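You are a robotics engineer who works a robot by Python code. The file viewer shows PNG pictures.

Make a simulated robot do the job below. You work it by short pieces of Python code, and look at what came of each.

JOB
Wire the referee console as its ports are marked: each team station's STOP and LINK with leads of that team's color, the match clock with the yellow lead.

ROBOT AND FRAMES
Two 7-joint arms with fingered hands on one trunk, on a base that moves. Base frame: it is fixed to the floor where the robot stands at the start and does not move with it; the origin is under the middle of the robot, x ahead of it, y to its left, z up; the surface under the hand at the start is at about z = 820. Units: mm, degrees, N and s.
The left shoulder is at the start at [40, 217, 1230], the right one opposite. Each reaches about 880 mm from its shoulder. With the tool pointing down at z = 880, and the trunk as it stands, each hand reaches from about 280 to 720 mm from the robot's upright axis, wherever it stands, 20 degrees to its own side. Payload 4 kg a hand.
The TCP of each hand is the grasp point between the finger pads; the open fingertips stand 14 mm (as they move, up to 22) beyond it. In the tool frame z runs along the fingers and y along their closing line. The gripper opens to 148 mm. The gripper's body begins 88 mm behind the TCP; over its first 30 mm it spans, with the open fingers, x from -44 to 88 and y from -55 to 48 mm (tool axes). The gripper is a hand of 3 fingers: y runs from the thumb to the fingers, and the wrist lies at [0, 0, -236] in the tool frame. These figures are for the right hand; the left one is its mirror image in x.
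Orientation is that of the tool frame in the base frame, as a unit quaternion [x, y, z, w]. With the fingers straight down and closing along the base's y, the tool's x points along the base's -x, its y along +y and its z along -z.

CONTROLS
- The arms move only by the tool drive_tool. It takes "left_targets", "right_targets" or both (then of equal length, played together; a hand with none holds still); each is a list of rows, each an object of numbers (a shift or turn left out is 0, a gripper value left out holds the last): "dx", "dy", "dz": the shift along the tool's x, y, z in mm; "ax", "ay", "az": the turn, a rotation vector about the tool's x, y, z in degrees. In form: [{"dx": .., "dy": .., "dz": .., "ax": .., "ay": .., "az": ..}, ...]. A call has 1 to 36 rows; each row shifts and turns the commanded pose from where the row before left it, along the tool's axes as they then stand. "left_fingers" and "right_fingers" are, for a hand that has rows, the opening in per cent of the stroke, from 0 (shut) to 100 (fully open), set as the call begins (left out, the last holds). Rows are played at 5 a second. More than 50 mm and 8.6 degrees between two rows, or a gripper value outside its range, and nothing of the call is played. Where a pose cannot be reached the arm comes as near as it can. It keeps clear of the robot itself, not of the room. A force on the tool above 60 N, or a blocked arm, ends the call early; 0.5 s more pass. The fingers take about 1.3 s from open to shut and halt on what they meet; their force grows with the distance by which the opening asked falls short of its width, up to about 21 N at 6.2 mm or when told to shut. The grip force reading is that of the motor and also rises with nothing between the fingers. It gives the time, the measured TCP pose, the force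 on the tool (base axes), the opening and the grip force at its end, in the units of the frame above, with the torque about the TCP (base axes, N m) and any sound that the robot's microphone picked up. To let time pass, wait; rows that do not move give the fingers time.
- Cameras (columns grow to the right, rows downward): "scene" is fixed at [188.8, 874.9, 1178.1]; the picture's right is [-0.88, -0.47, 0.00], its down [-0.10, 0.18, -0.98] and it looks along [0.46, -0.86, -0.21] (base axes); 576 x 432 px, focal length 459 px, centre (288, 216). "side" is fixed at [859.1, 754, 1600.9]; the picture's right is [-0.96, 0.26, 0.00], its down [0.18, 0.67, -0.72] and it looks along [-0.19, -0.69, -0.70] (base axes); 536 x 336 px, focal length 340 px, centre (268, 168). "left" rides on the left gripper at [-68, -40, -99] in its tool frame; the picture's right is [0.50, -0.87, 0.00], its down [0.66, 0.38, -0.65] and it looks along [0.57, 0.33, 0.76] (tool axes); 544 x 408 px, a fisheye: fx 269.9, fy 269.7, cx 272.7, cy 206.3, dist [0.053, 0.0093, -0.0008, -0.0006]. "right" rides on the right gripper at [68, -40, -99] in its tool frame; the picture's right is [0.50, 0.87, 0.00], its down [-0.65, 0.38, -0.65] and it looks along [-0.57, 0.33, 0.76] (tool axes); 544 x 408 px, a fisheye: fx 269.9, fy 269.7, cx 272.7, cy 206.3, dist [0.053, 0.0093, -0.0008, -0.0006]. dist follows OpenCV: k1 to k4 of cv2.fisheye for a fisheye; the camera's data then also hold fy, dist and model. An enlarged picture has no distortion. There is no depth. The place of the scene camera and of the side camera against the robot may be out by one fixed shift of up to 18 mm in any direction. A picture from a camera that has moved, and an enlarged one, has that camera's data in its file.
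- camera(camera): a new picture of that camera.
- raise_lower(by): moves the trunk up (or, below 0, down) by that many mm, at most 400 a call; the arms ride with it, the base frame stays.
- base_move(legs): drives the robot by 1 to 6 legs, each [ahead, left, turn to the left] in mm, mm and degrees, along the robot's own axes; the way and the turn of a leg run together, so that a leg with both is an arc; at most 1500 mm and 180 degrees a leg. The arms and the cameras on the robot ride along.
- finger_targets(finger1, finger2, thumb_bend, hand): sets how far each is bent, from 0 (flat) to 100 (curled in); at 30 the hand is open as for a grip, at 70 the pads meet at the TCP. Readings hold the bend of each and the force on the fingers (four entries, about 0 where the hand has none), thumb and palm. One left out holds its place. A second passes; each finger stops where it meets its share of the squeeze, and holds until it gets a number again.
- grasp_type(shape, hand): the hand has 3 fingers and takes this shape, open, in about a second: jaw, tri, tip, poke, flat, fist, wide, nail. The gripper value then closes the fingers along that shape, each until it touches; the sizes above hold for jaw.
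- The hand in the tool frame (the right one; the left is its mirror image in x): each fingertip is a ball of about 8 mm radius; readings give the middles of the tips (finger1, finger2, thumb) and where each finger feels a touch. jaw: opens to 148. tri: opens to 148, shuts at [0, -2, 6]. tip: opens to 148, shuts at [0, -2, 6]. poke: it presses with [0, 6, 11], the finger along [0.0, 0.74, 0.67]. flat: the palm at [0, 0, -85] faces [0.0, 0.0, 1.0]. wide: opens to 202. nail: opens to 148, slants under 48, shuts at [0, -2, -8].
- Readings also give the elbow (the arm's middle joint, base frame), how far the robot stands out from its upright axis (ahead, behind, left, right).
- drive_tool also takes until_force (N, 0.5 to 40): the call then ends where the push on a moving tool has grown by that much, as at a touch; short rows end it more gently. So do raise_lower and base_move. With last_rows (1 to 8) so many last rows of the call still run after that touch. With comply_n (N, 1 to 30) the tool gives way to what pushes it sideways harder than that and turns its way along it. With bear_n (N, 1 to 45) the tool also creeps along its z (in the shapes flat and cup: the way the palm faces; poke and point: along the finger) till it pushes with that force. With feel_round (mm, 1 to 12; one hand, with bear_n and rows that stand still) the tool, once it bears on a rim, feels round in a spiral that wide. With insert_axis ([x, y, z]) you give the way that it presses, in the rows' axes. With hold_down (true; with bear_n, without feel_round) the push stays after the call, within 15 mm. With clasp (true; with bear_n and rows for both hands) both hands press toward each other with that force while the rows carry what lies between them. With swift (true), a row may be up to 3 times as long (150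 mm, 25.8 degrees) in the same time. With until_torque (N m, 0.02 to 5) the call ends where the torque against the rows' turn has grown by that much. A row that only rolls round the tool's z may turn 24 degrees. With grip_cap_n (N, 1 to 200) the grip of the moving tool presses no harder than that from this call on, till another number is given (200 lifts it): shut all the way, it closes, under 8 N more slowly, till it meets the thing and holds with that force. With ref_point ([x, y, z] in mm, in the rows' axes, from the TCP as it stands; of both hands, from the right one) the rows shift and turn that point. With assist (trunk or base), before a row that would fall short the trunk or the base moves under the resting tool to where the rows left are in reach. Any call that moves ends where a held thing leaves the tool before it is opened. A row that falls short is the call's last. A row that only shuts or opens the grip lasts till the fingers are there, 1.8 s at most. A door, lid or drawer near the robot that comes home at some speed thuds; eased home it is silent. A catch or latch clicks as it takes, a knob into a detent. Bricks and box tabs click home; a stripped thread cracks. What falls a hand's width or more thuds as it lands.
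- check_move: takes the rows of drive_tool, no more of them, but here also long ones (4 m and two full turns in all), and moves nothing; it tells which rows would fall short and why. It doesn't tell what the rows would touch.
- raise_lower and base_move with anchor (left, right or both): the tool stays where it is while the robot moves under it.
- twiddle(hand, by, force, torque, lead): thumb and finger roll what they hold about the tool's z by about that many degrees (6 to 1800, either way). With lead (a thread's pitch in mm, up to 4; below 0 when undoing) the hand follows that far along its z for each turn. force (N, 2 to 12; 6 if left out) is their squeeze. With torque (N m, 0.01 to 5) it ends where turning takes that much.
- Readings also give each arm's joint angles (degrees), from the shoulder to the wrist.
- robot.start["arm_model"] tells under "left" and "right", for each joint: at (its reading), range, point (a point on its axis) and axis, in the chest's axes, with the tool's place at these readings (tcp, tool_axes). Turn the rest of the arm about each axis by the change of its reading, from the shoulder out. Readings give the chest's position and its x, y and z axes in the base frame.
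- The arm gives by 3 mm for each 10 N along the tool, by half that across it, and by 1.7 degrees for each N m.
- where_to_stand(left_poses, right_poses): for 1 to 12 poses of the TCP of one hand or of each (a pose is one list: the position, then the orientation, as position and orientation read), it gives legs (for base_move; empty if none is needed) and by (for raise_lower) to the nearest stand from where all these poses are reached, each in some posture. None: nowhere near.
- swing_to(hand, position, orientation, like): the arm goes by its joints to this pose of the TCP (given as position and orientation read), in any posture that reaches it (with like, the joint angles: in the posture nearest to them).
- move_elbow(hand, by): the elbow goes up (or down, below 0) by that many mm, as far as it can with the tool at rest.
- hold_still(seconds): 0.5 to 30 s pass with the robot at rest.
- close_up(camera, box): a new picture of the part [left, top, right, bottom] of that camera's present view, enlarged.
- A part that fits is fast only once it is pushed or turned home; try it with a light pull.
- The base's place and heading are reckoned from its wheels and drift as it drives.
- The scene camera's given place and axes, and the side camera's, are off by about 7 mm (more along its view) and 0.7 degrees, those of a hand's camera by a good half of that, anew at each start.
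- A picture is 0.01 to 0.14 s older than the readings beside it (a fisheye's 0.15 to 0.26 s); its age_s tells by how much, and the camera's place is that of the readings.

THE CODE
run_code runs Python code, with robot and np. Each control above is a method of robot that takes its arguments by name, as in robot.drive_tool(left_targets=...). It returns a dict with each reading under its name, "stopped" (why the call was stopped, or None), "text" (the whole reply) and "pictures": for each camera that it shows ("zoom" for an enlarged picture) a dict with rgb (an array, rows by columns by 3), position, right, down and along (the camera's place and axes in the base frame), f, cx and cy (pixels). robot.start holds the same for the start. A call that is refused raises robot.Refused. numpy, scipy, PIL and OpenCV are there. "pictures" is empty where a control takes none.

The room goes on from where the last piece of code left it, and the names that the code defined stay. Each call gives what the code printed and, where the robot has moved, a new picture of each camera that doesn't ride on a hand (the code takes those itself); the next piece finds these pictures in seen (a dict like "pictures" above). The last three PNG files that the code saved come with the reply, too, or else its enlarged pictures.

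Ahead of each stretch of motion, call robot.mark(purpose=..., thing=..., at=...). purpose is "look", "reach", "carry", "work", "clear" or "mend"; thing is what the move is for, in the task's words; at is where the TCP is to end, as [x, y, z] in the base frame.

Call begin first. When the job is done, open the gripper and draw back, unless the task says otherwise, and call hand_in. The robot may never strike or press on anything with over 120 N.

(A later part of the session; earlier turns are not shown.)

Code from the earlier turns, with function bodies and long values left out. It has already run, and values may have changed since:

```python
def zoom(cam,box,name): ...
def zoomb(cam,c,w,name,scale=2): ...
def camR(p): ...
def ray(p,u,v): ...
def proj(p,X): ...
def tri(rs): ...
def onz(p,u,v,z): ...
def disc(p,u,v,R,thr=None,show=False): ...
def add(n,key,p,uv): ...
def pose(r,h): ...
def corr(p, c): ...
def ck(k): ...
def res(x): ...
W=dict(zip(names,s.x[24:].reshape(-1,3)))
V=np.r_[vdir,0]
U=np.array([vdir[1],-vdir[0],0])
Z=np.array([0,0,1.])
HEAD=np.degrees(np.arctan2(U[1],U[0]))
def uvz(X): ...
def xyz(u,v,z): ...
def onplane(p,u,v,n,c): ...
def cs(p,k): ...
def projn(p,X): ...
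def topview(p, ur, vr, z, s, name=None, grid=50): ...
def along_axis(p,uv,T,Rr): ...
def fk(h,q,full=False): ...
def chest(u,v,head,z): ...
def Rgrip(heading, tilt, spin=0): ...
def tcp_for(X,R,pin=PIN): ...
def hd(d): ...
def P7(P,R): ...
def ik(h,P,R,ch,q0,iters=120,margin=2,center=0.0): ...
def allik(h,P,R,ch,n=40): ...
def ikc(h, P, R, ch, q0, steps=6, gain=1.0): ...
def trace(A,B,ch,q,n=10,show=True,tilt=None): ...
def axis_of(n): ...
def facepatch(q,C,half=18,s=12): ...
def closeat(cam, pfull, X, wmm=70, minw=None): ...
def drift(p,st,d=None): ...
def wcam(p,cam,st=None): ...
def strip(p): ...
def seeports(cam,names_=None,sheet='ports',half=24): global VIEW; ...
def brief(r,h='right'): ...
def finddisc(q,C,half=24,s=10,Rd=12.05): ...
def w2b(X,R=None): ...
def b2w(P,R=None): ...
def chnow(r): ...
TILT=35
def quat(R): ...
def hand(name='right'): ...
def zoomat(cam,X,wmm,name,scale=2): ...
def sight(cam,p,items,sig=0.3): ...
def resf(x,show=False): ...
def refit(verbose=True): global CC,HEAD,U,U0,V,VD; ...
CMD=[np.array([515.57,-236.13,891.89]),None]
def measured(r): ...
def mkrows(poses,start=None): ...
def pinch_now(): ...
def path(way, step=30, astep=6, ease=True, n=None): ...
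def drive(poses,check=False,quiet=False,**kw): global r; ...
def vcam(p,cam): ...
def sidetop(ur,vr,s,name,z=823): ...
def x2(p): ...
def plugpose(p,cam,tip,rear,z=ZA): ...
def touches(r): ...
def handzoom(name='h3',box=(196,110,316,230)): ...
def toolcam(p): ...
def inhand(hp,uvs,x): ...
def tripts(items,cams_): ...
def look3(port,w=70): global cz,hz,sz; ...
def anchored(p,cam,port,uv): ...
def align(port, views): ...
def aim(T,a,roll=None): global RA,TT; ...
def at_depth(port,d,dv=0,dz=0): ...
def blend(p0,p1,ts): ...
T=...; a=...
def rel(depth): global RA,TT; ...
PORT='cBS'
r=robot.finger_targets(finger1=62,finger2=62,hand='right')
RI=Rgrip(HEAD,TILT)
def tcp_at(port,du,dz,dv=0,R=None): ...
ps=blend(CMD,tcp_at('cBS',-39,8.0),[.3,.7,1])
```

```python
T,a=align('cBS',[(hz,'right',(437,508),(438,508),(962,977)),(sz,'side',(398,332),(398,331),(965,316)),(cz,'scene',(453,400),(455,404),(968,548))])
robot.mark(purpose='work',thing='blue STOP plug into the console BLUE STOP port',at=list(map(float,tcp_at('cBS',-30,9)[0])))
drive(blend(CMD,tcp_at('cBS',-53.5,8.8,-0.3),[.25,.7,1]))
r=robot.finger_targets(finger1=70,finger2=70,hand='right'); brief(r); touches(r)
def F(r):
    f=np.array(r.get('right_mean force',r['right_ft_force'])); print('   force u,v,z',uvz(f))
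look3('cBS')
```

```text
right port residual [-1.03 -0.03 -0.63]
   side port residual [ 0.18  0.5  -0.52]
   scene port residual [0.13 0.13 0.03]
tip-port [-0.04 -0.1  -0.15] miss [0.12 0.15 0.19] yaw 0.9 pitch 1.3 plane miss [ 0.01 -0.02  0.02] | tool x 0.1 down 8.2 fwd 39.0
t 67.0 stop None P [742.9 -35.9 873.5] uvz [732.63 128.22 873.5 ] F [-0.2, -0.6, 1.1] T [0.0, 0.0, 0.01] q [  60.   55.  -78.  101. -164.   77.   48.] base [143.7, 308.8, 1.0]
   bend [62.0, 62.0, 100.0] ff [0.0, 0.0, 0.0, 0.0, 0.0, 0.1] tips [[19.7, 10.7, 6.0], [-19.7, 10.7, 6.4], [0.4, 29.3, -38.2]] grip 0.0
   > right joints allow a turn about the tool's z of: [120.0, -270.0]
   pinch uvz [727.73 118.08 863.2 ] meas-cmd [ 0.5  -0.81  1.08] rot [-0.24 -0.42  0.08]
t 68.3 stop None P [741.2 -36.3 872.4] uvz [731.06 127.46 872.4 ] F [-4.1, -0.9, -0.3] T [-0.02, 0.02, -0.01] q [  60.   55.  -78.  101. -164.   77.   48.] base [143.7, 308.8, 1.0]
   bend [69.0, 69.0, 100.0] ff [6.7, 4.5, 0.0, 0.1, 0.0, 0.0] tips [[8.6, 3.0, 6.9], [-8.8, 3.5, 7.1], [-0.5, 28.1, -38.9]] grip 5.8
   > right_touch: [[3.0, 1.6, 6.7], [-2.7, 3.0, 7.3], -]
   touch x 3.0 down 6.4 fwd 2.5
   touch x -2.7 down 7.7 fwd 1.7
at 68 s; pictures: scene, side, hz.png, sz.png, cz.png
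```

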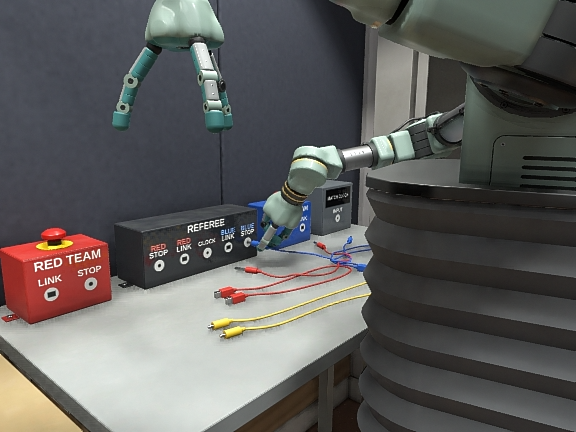

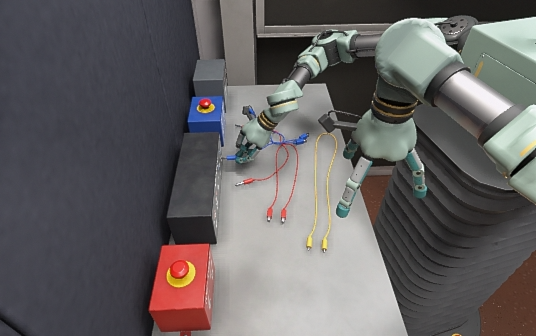

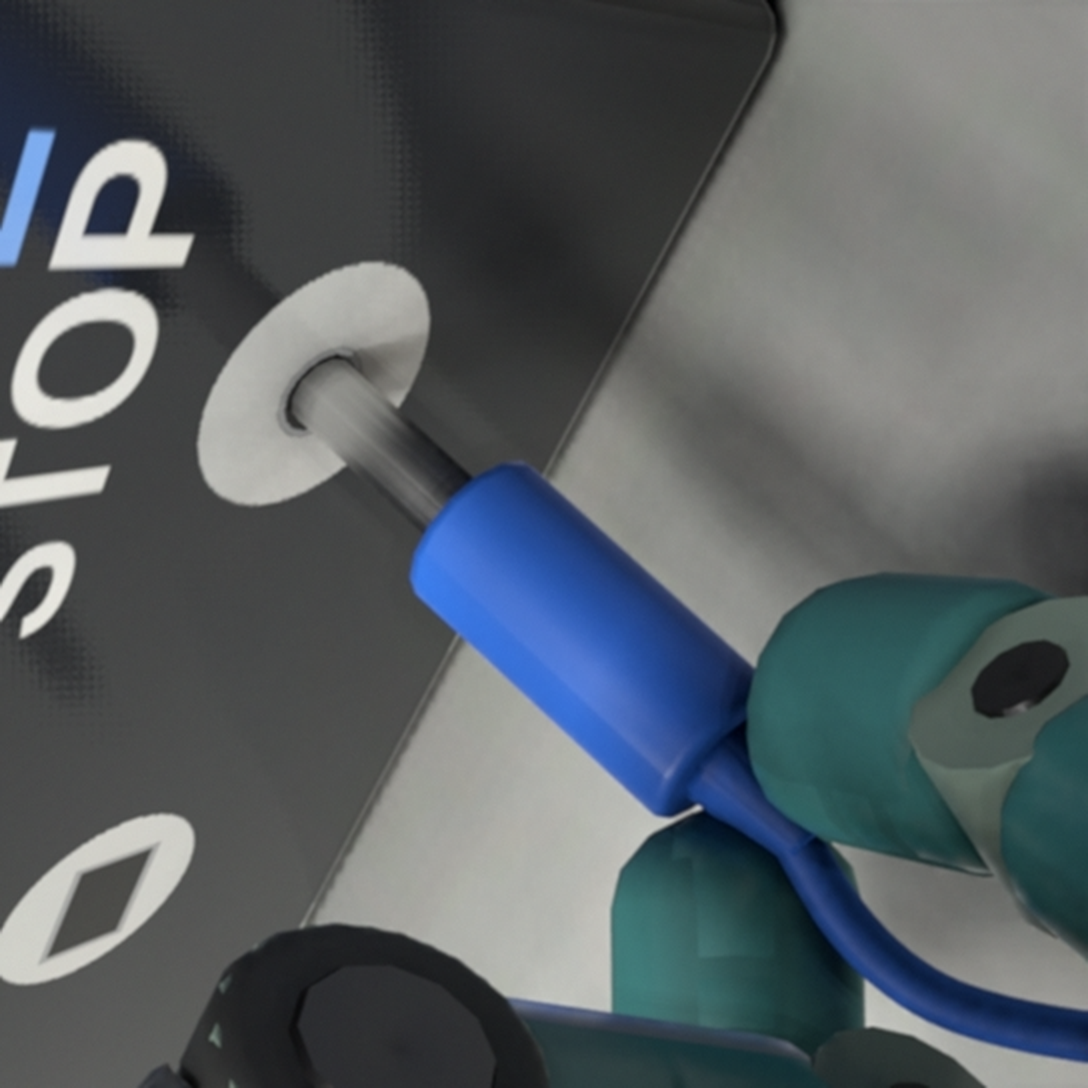

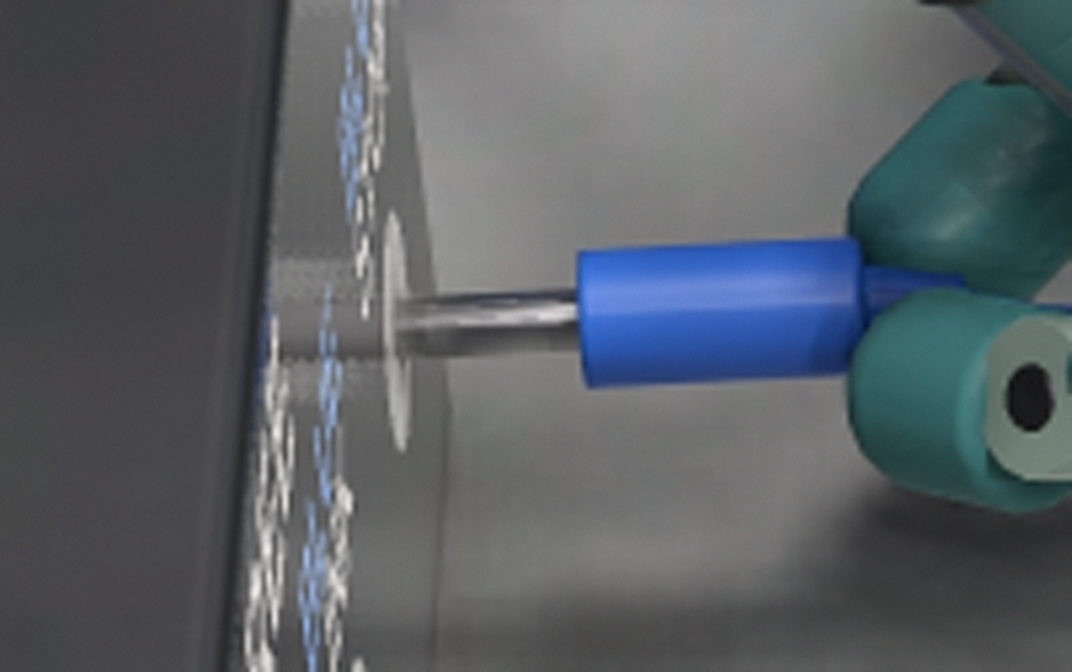

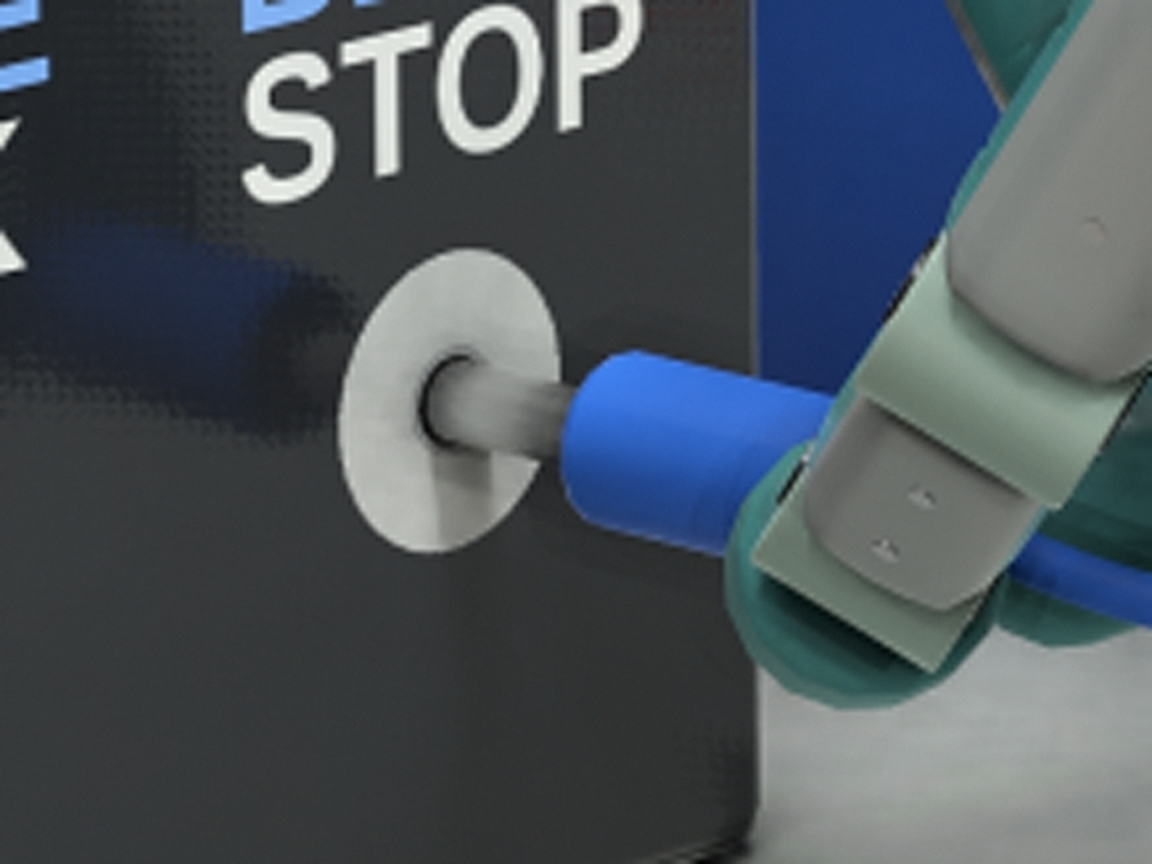

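```python
T,a=align('cBS',[(hz,'right',(320,393),(322,394),(815,843)),(sz,'side',(398,332),(398,330),(960,295)),(cz,'scene',(453,400),(455,402),(730,466))])
ps=blend(CMD,tcp_at('cBS',-46.5,9.0,0.7),[.25,.5,.75,1,1,1]); drive(ps); touches(r); F(r); look3('cBS')
```

```text
right port residual [-0.39  0.23 -0.13]
   side port residual [ 0.18  0.5  -0.52]
   scene port residual [0.13 0.13 0.03]
tip-port [-0.1  -0.11 -0.04] miss [0.11 0.19 0.12] yaw 1.6 pitch -0.7 plane miss [ 0.07 -0.19  0.19] | tool x -0.2 down 8.8 fwd 53.4
t 69.7 stop None P [747.  -36.3 871.5] uvz [736.72 128.73 871.5 ] F [-5.1, 1.2, -0.2] T [0.0, 0.05, -0.06] q [  60.   54.  -78.   99. -163.   76.   47.] base [143.7, 308.8, 1.0]
   bend [69.0, 69.0, 100.0] ff [8.0, 6.0, 0.0, 0.0, 0.1, 0.1] tips [[8.6, 3.0, 6.9], [-9.3, 2.5, 5.5], [0.9, 28.0, -40.8]] grip 6.7
   > right_touch: [[4.3, 2.0, 6.9], [-3.0, 2.5, 7.4], -]
   > right joints allow a turn about the tool's z of: [130.0, -260.0]
   pinch uvz [731.83 118.12 860.72] meas-cmd [-2.48 -1.14 -1.63] rot [-0.14 -0.08  0.  ]
   touch x 4.3 down 6.8 fwd 2.3
   touch x -3.0 down 7.5 fwd 2.2
   force u,v,z [-4.27 -0.48  0.05]
at 70 s; pictures: scene, side, hz.png, sz.png, cz.png
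```

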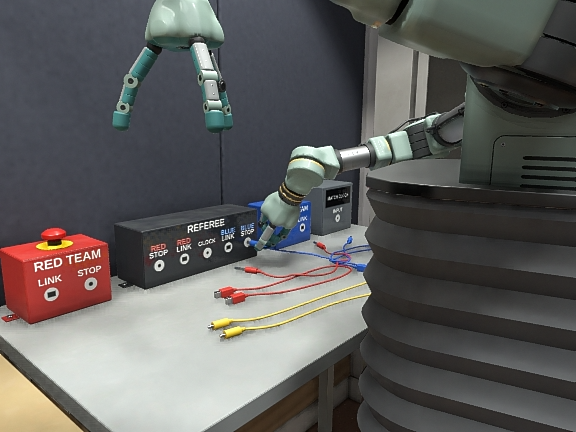

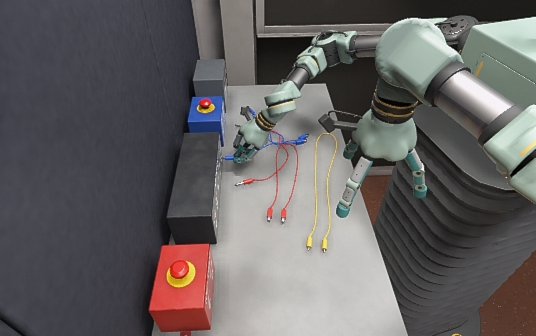

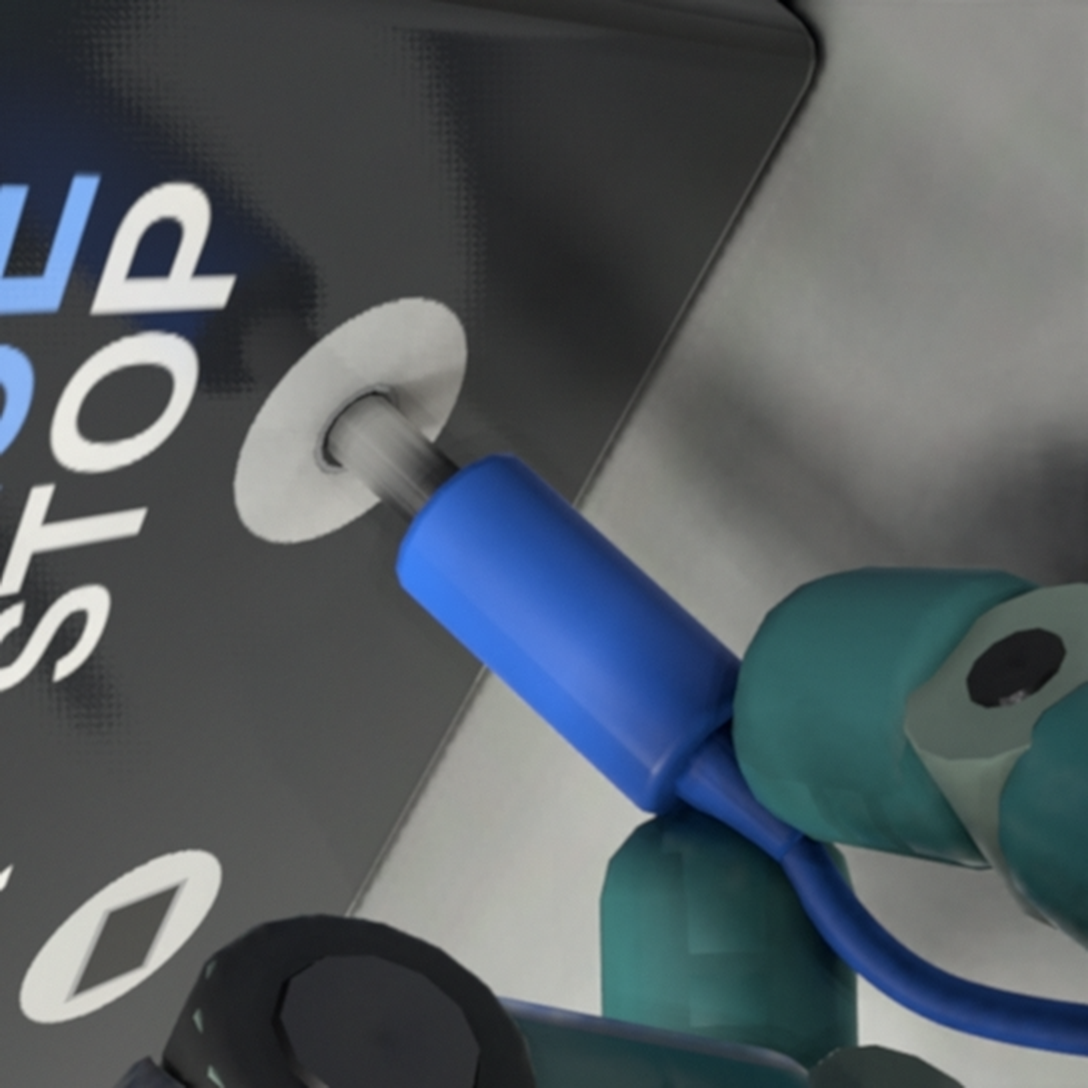

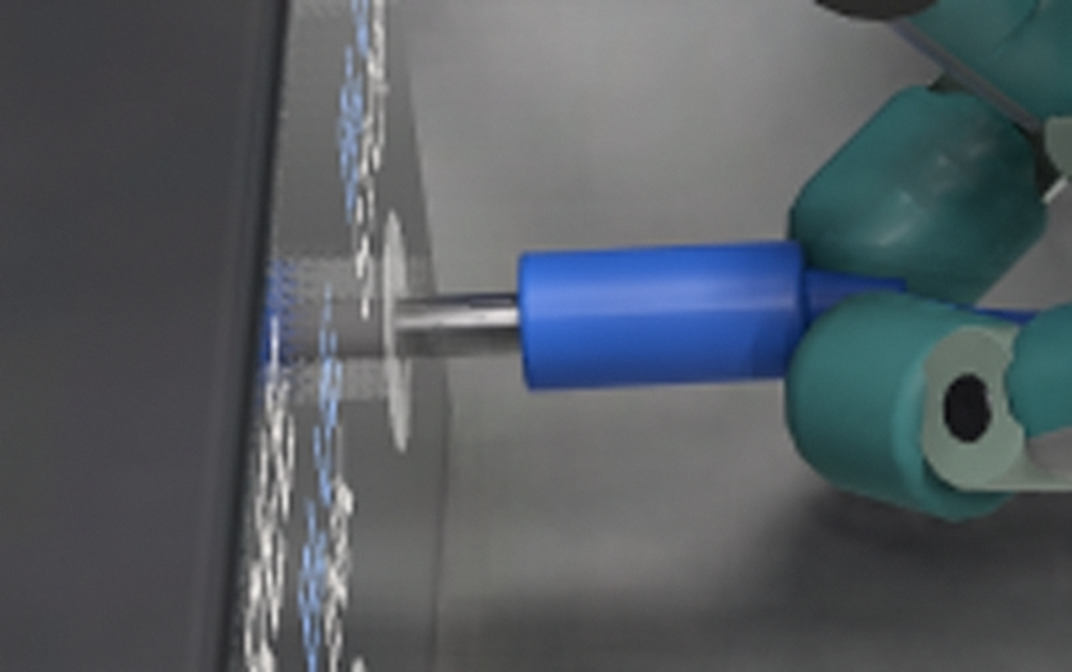

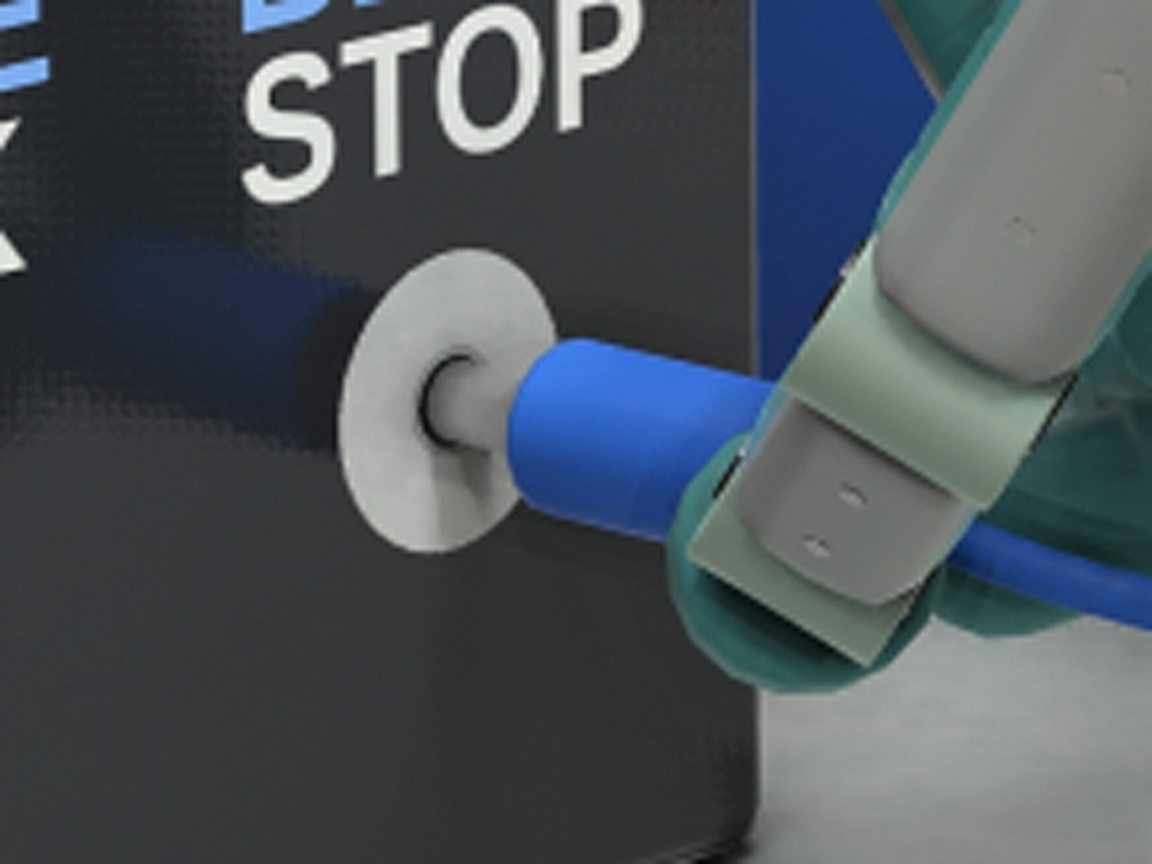

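```python
ps=blend(CMD,tcp_at('cBS',-30.5,9.3,1.2),[.16,.33,.5,.66,.8,.9,1,1,1]); drive(ps); touches(r); F(r); look3('cBS')
```

```text
t 72.0 stop None P [761.1 -38.6 870.2] uvz [750.98 129.59 870.2 ] F [-9.6, 1.3, 0.4] T [0.03, 0.12, -0.07] q [  61.   53.  -77.   96. -161.   75.   45.] base [143.8, 308.8, 1.0]
   bend [69.0, 70.0, 100.0] ff [9.4, 8.4, 0.0, 0.0, 0.0, 0.1] tips [[9.5, 2.2, 6.9], [-8.9, 2.1, 5.2], [0.9, 28.0, -40.8]] grip 8.0
   > right_touch: [[4.9, -1.1, 7.8], [-5.1, -0.3, 6.6], -]
   > right joints allow a turn about the tool's z of: [130.0, -260.0]
   > heard: snap
   pinch uvz [746.52 119.38 860.2 ] meas-cmd [-3.53 -0.12 -2.47] rot [-0.03  0.27  0.14]
   touch x 4.9 down 5.8 fwd 5.4
   touch x -5.1 down 5.2 fwd 4.0
   force u,v,z [-10.48  -0.8    0.44]
at 72 s; pictures: scene, side, hz.png, sz.png, cz.png
```

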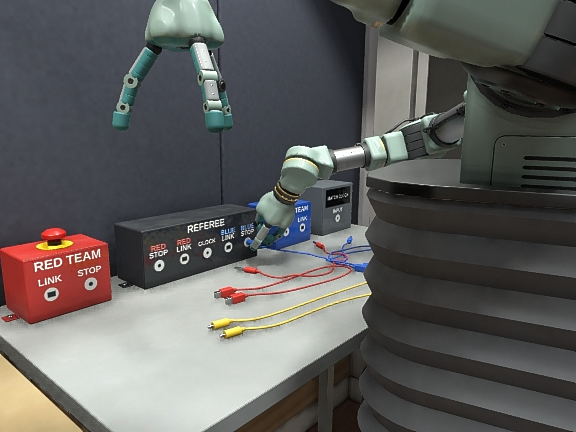

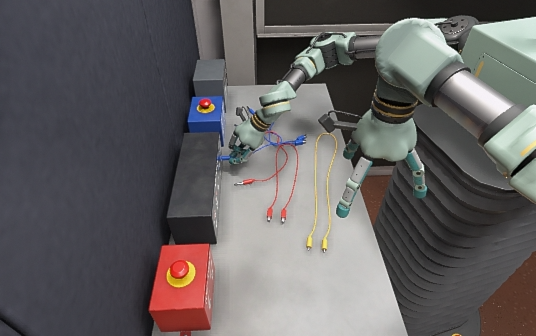

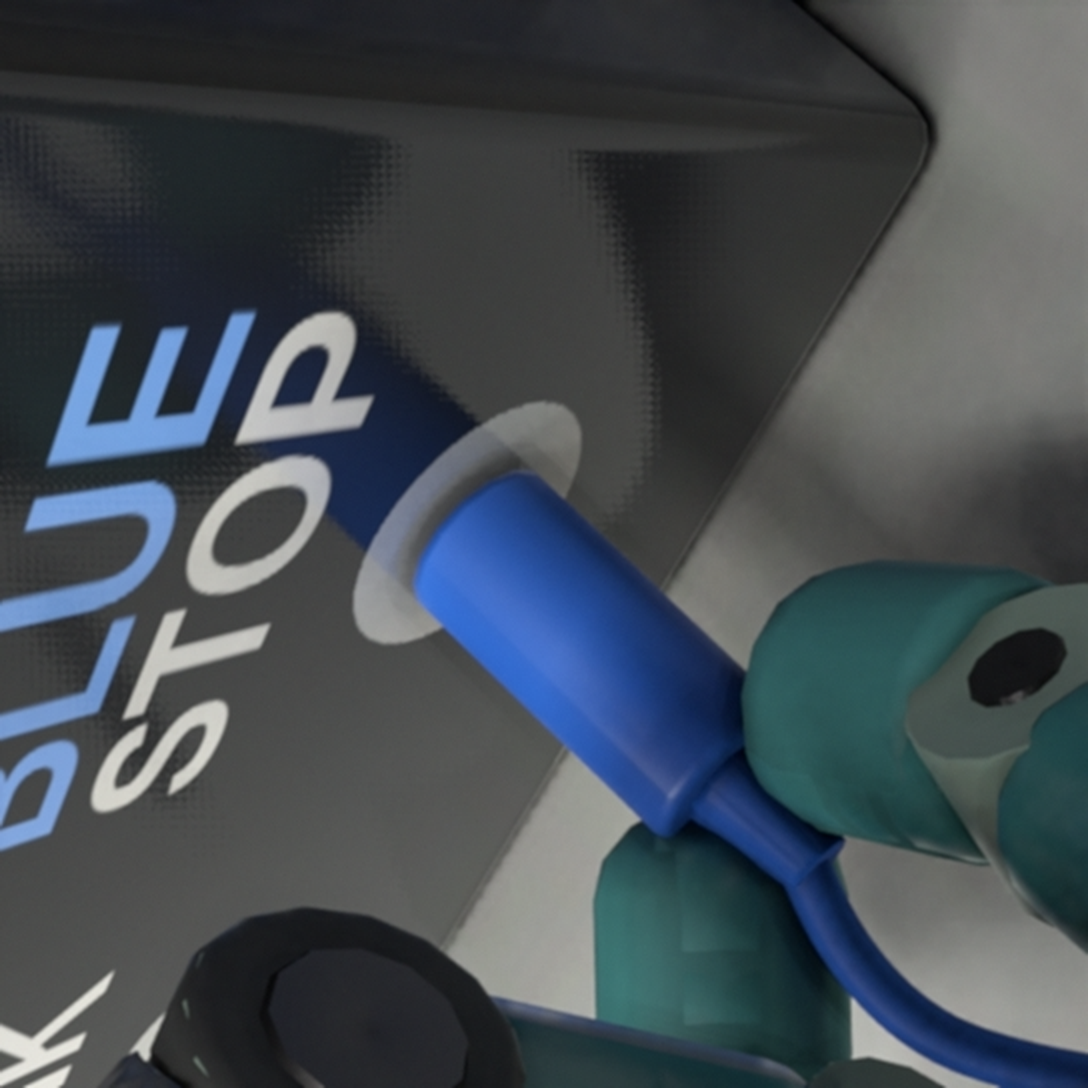

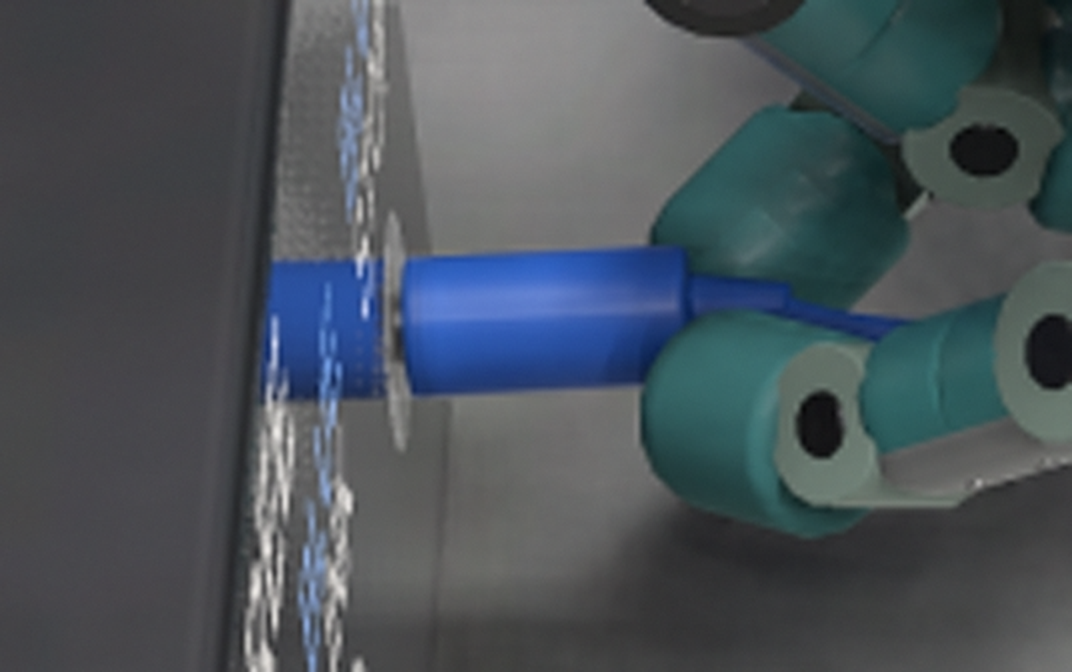

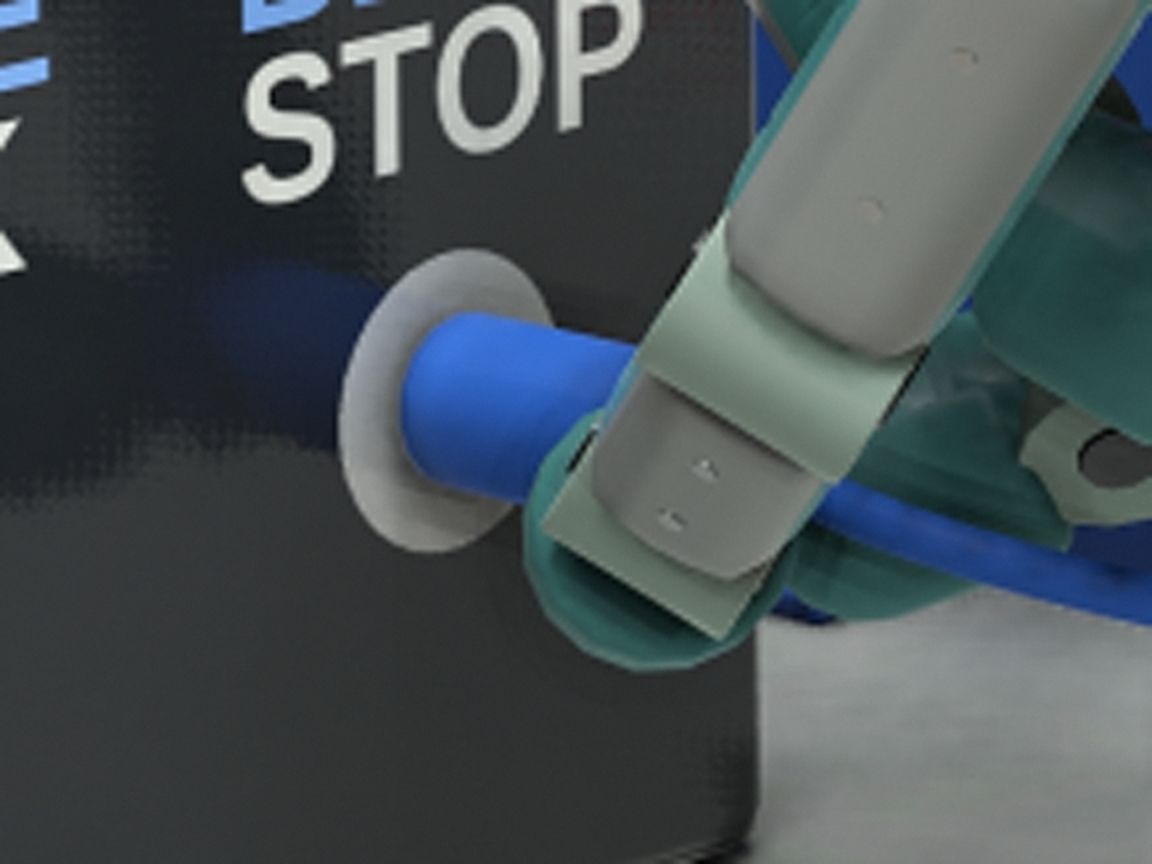

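```python
ps=blend(CMD,tcp_at('cBS',-38.5,8.5,1.0),[.35,.7,1,1,1]); drive(ps); touches(r); F(r); sz=zoomat('side',W['cBS']-U*14,90,'sz')
```

```text
t 74.1 stop None P [758.3 -35.9 871.8] uvz [747.65 131.61 871.8 ] F [-1.6, 0.2, 0.1] T [0.01, 0.05, -0.02] q [  61.   53.  -77.   97. -163.   76.   46.] base [143.7, 308.8, 1.0]
   bend [69.0, 70.0, 100.0] ff [5.8, 4.6, 0.0, 0.0, 0.0, 0.0] tips [[9.5, -0.3, 6.3], [-9.3, -1.4, 5.9], [-0.3, 27.7, -40.8]] grip 5.4
   > right_touch: [[5.0, -1.5, 7.1], [-2.8, -2.1, 6.8], -]
   > right joints allow a turn about the tool's z of: [130.0, -260.0]
   pinch uvz [742.19 120.17 861.18] meas-cmd [ 0.18  0.07 -0.66] rot [-0.16 -0.17  0.06]
   touch x 5.0 down 5.0 fwd 5.3
   touch x -2.8 down 4.4 fwd 5.6
   force u,v,z [-0.99 -0.05 -0.12]
at 74 s; pictures: scene, side, sz.png
```

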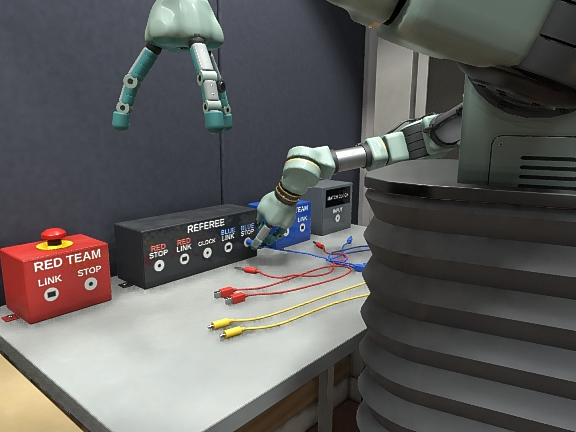

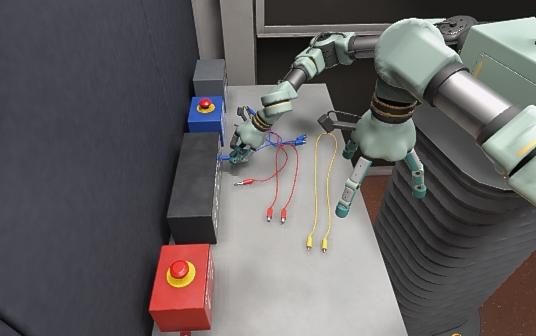

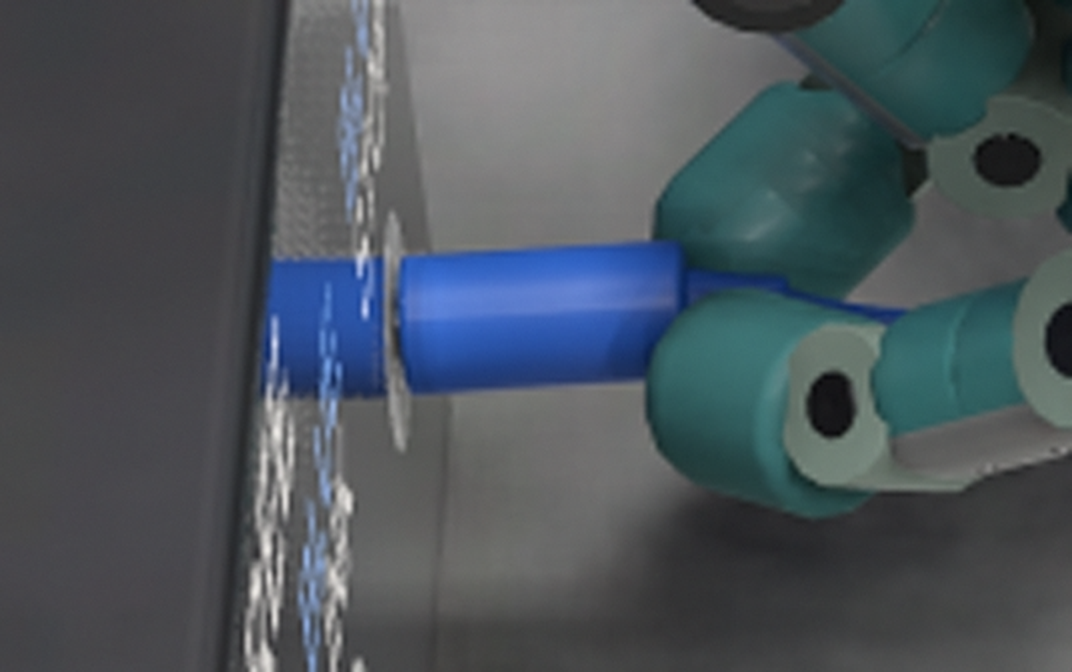

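```python
ps=blend(CMD,tcp_at('cBS',-43,7.8,1.0),[.5,1,1,1]); drive(ps); touches(r); F(r); sz=zoomat('side',W['cBS']-U*14,90,'sz')
```

```text
t 75.5 stop None P [757.2 -36.6 874.8] uvz [746.74 130.68 874.8 ] F [1.3, -1.9, 2.5] T [0.0, -0.02, 0.0] q [  61.   54.  -77.   98. -163.   76.   46.] base [143.8, 308.8, 1.0]
   bend [69.0, 68.0, 100.0] ff [3.0, 0.5, 0.1, 0.1, 0.0, 0.0] tips [[5.3, 10.1, 5.9], [-9.2, 6.1, 7.0], [0.1, 28.4, -42.2]] grip 1.7
   > right_touch: [[3.4, 5.5, 9.2], [-2.2, 5.7, 8.6], -]
   > right joints allow a turn about the tool's z of: [130.0, -260.0]
   pinch uvz [742.6  119.44 864.33] meas-cmd [ 4.71 -1.7   3.23] rot [-0.22 -0.79  0.02]
   touch x 3.4 down 10.7 fwd 0.8
   touch x -2.2 down 10.3 fwd 0.3
   force u,v,z [ 2.84 -0.76  1.39]
at 76 s; pictures: scene, side, sz.png
```

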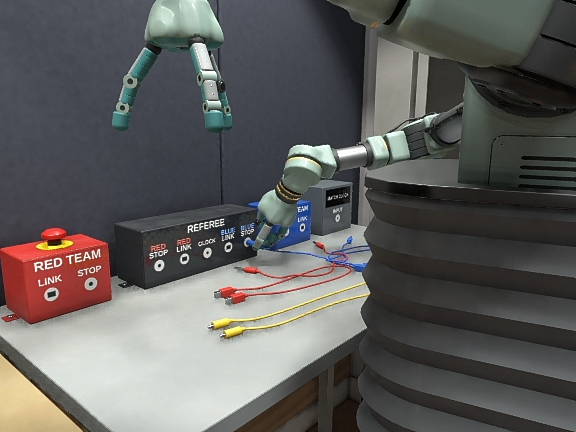

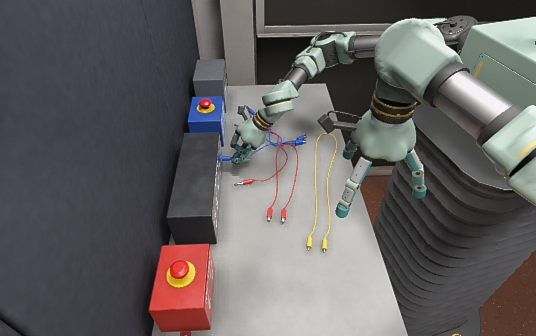

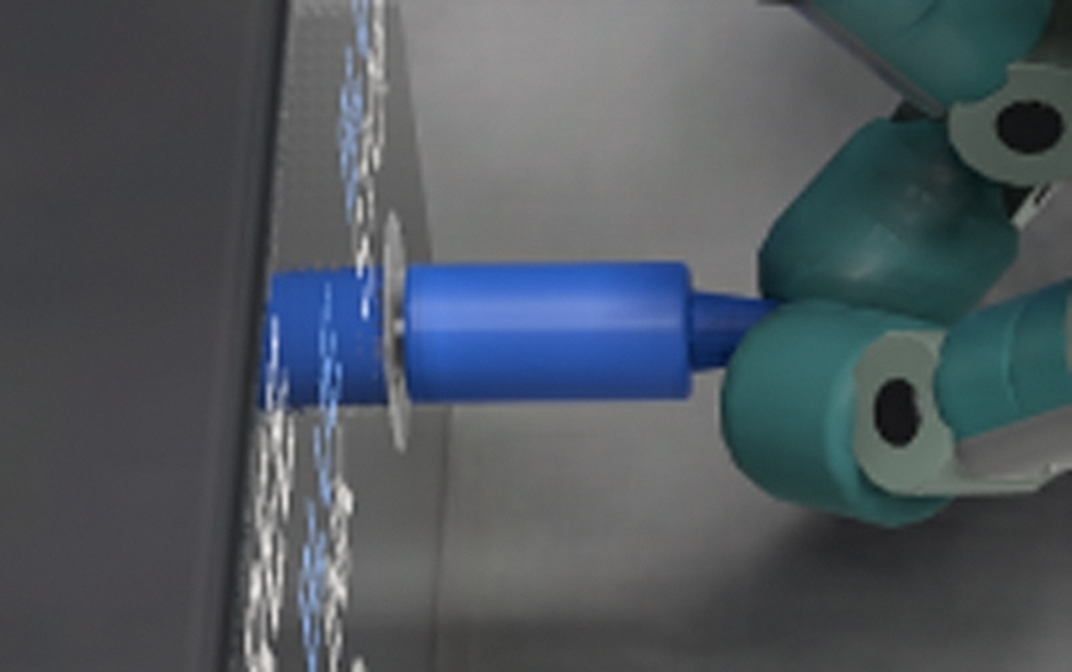

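```python
robot.mark(purpose='clear',thing='blue STOP plug',at=list(map(float,tcp_at('cBS',-70,60)[0])))
r=robot.finger_targets(finger1=63.5,finger2=63.5,hand='right'); brief(r)
sidetop((380,790),(-330,330),1.6,'top2'); k2=zoomat('scene',xyz(660,-100,826),260,'k2'); hand();
```

```text
t 77.7 stop None P [753.6 -35.4 870.4] uvz [742.96 131.06 870.4 ] F [0.4, -0.3, 0.5] T [0.01, 0.0, 0.04] q [  60.   54.  -77.   98. -163.   76.   46.] base [143.8, 308.8, 1.0]
   bend [63.0, 63.0, 100.0] ff [0.0, 0.0, 0.1, 0.0, 0.0, 0.1] tips [[17.2, 11.3, 6.3], [-17.8, 9.7, 6.4], [-0.1, 28.2, -38.3]] grip 0.0
at 78 s; pictures: scene, side, top2.png, k2.png, right.png
```

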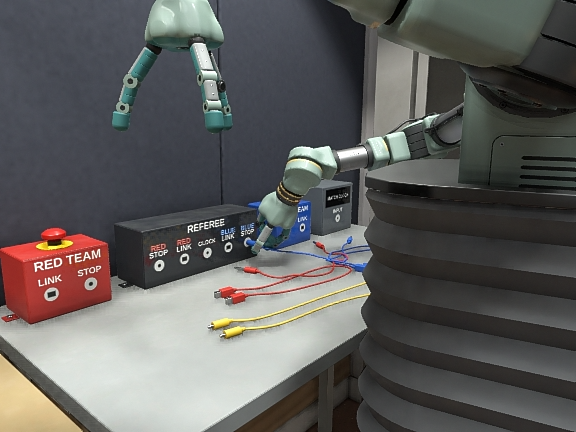

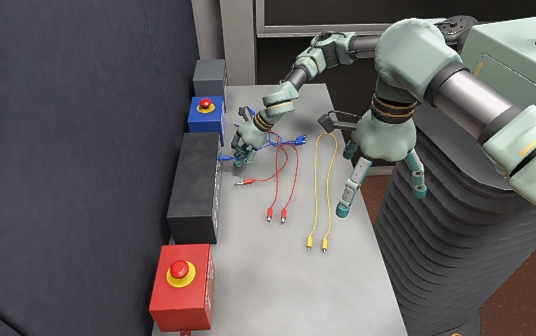

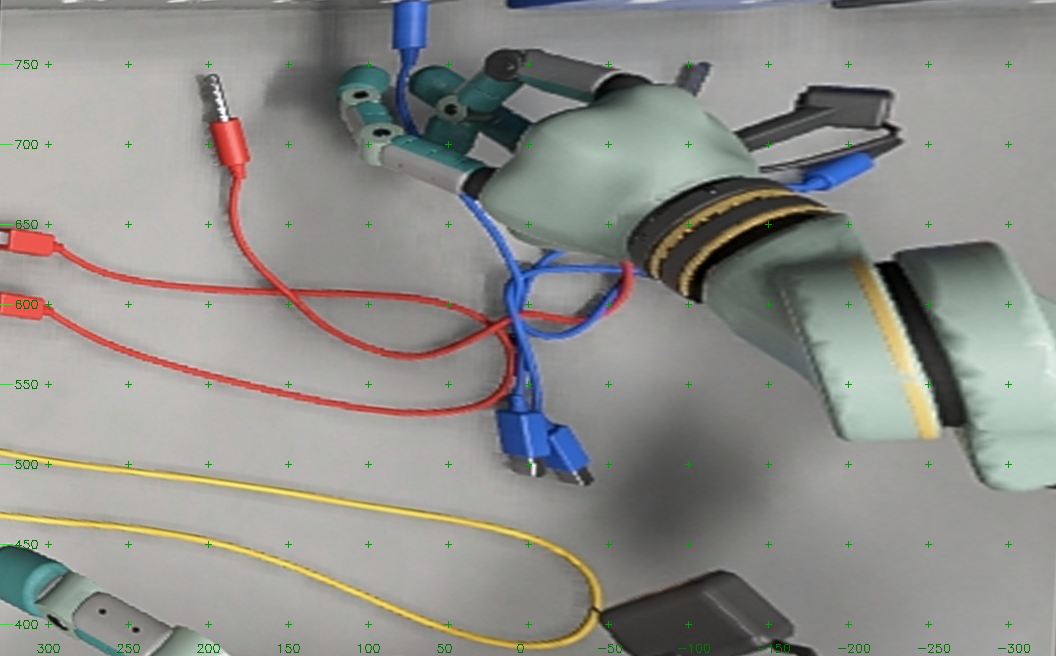

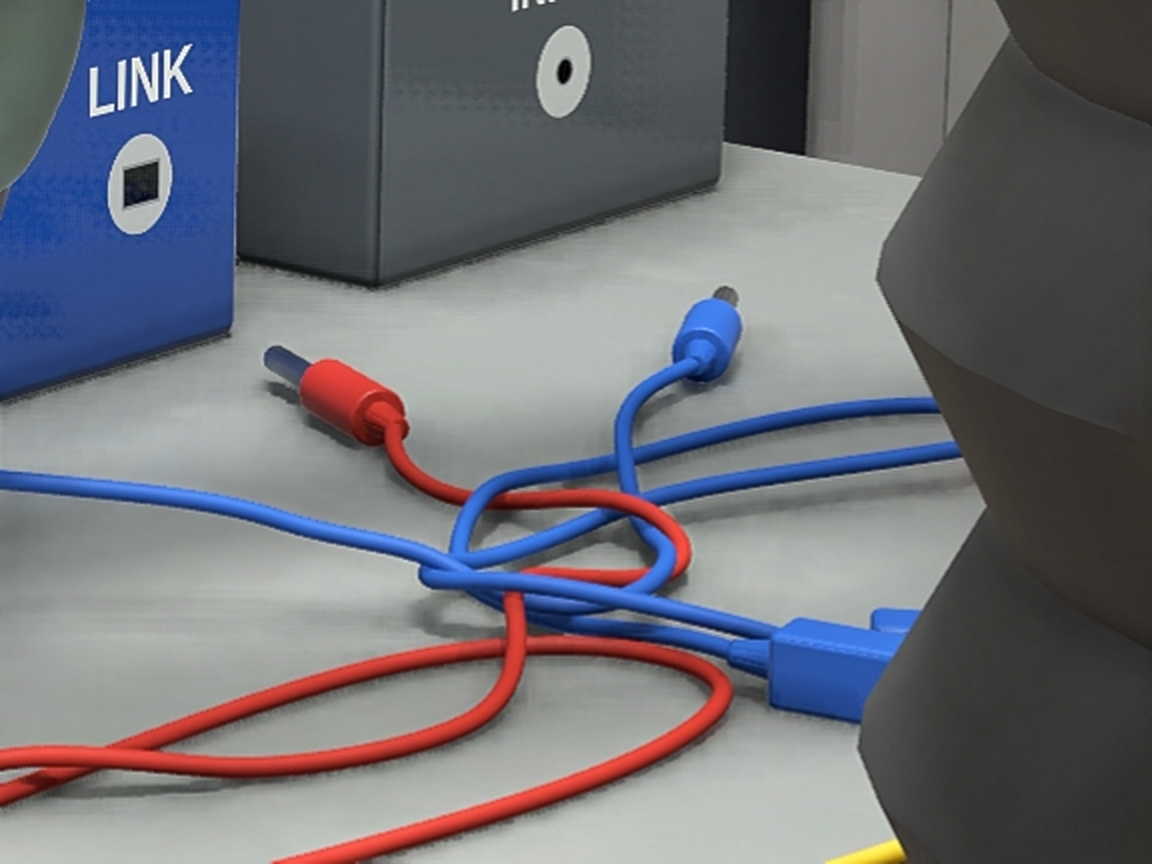

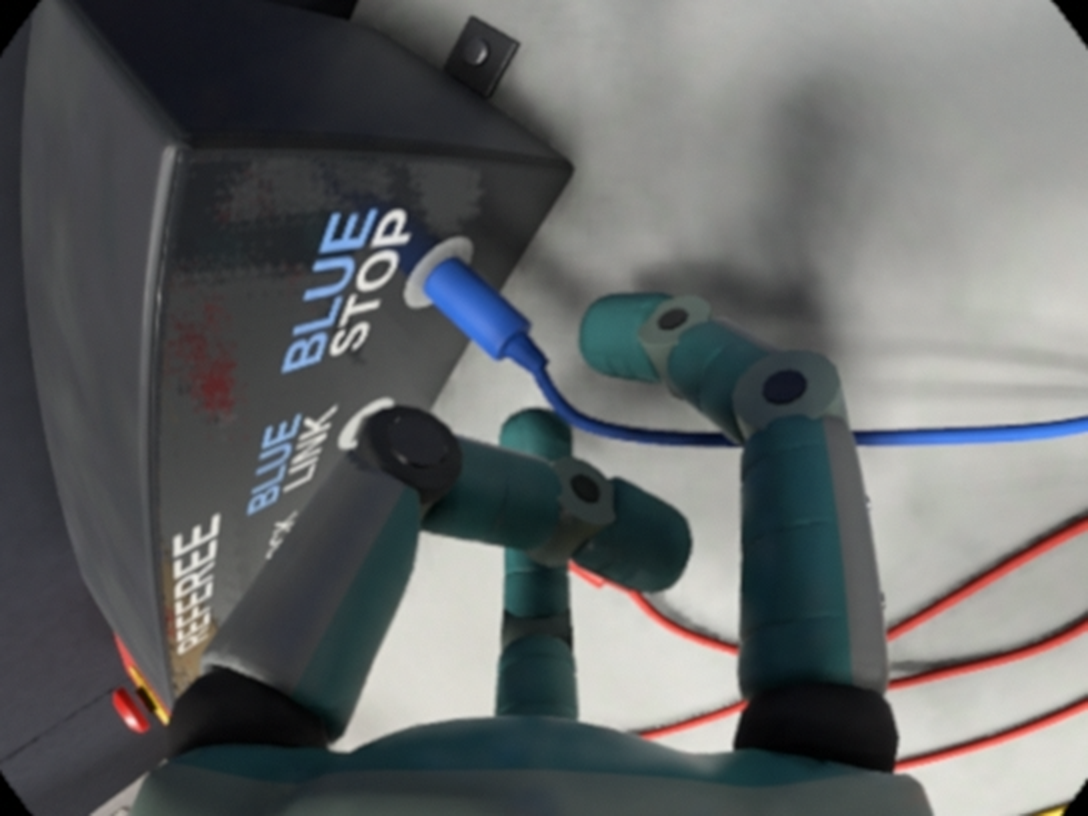

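```python
k1=zoomat('side',xyz(680,-205,826),150,'k1')
c,Rc=chnow(r)
def test(X,h_,dz=0,q0=None,tilt=None,spin=0):
    R=Rgrip(HEAD+h_,tilt or TILT,spin); P,Rb=w2b(tcp_for(X,R),R)
    q,e,el=ikc('right',P,Rb,(c+Z*dz,Rc),q0 if q0 is not None else r['right_joint angles'],25); return np.round(q),round(e,1),np.round(uvz(el))
for dz in (0,-80,-140):
    print(dz)
    for n,X,h_ in [('BS1',xyz(680,-205,830),-65),('BS1',xyz(680,-205,830),-50),('bS',W['bS']-U*40,0),('bL',W['bL']-U*40,0),('cBL',W['cBL']-U*40,0),('cRS',W['cRS']-U*40,0),('kI',W['kI']-U*30,0),('BL',xyz(515,0,830),180),('RL',xyz(640,320,830),81)]:
        print('  ',n,h_,*test(X,h_,dz,q0=[35,53,-43,86,-107,72,-77] if h_>50 else None))
```

```text
0
   BS1 -65 [  81.   65. -117.   75. -145.   72.   90.] 0.2 [ 403. -137. 1190.]
   BS1 -50 [  79.   71. -114.   81. -149.   62.   83.] 0.3 [ 376. -159. 1191.]
   bS 0 [  67.   67.  -89.   89. -141.   51.   39.] 0.0 [ 388. -146. 1167.]
   bL 0 [  57.   71.  -75.   81. -131.   47.   23.] 0.0 [ 362. -163. 1158.]
   cBL 0 [  90.   41. -123.   94. -151.   60.   77.] 0.0 [ 497.  -11. 1216.]
   cRS 0 [  88.   14. -121.   77. -144.   67.   80.] 0.2 [ 525.  159. 1206.]
   kI 0 [ 55.  66. -66.  35. -87.  49. -42.] 0.3 [ 383. -143. 1142.]
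   BL 180 [ 101.   55. -145.   85.  -86.   84. -170.] 43.0 [ 433. -111. 1224.]
   RL 81 [  63.   42.  -84.   89. -108.   53.  -42.] 0.0 [ 466.  -22. 1104.]
-80
   BS1 -65 [  94.   70. -119.   83. -147.   83.   81.] 0.3 [ 384. -156. 1147.]
   BS1 -50 [  90.   76. -113.   88. -149.   74.   71.] 0.0 [ 353. -177. 1140.]
   bS 0 [  76.   71.  -87.   94. -138.   63.   30.] 0.2 [ 379. -158. 1117.]
   bL 0 [  65.   75.  -74.   87. -130.   59.   16.] 0.1 [ 353. -175. 1108.]
   cBL 0 [  94.   46. -112.  100. -148.   72.   63.] 0.2 [ 485.  -36. 1160.]
   cRS 0 [  96.   16. -118.   83. -139.   73.   74.] 0.3 [ 526.  144. 1178.]
   kI 0 [ 64.  72. -67.  47. -99.  58. -34.] 0.2 [ 364. -166. 1102.]
   BL 180 [ 108.   58. -140.   94.  -92.   96. -170.] 33.0 [ 427. -111. 1208.]
   RL 81 [  70.   45.  -82.   96. -108.   61.  -38.] 0.2 [ 473.  -35. 1062.]
-140
   BS1 -65 [ 103.   72. -120.   86. -148.   92.   73.] 0.1 [ 373. -164. 1109.]
   BS1 -50 [  99.   79. -112.   91. -149.   84.   62.] 0.2 [ 341. -185. 1096.]
   bS 0 [  84.   72.  -86.   96. -136.   72.   24.] 0.2 [ 376. -162. 1078.]
   bL 0 [  74.   76.  -74.   89. -129.   69.   11.] 0.1 [ 351. -178. 1068.]
   cBL 0 [ 100.   47. -110.  102. -143.   77.   57.] 0.2 [ 479.  -43. 1131.]
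   cRS 0 [ 101.   18. -114.   85. -136.   79.   68.] 0.0 [ 522.  134. 1150.]
   kI 0 [  72.   74.  -67.   50. -107.   67.  -33.] 0.2 [ 360. -172. 1065.]
   BL 180 [ 120.   58. -145.   98.  -91.  102. -170.] 32.3 [ 417. -114. 1174.]
   RL 81 [  77.   46.  -81.   99. -107.   67.  -37.] 0.2 [ 478.  -40. 1034.]
at 78 s; pictures: k1.png
```

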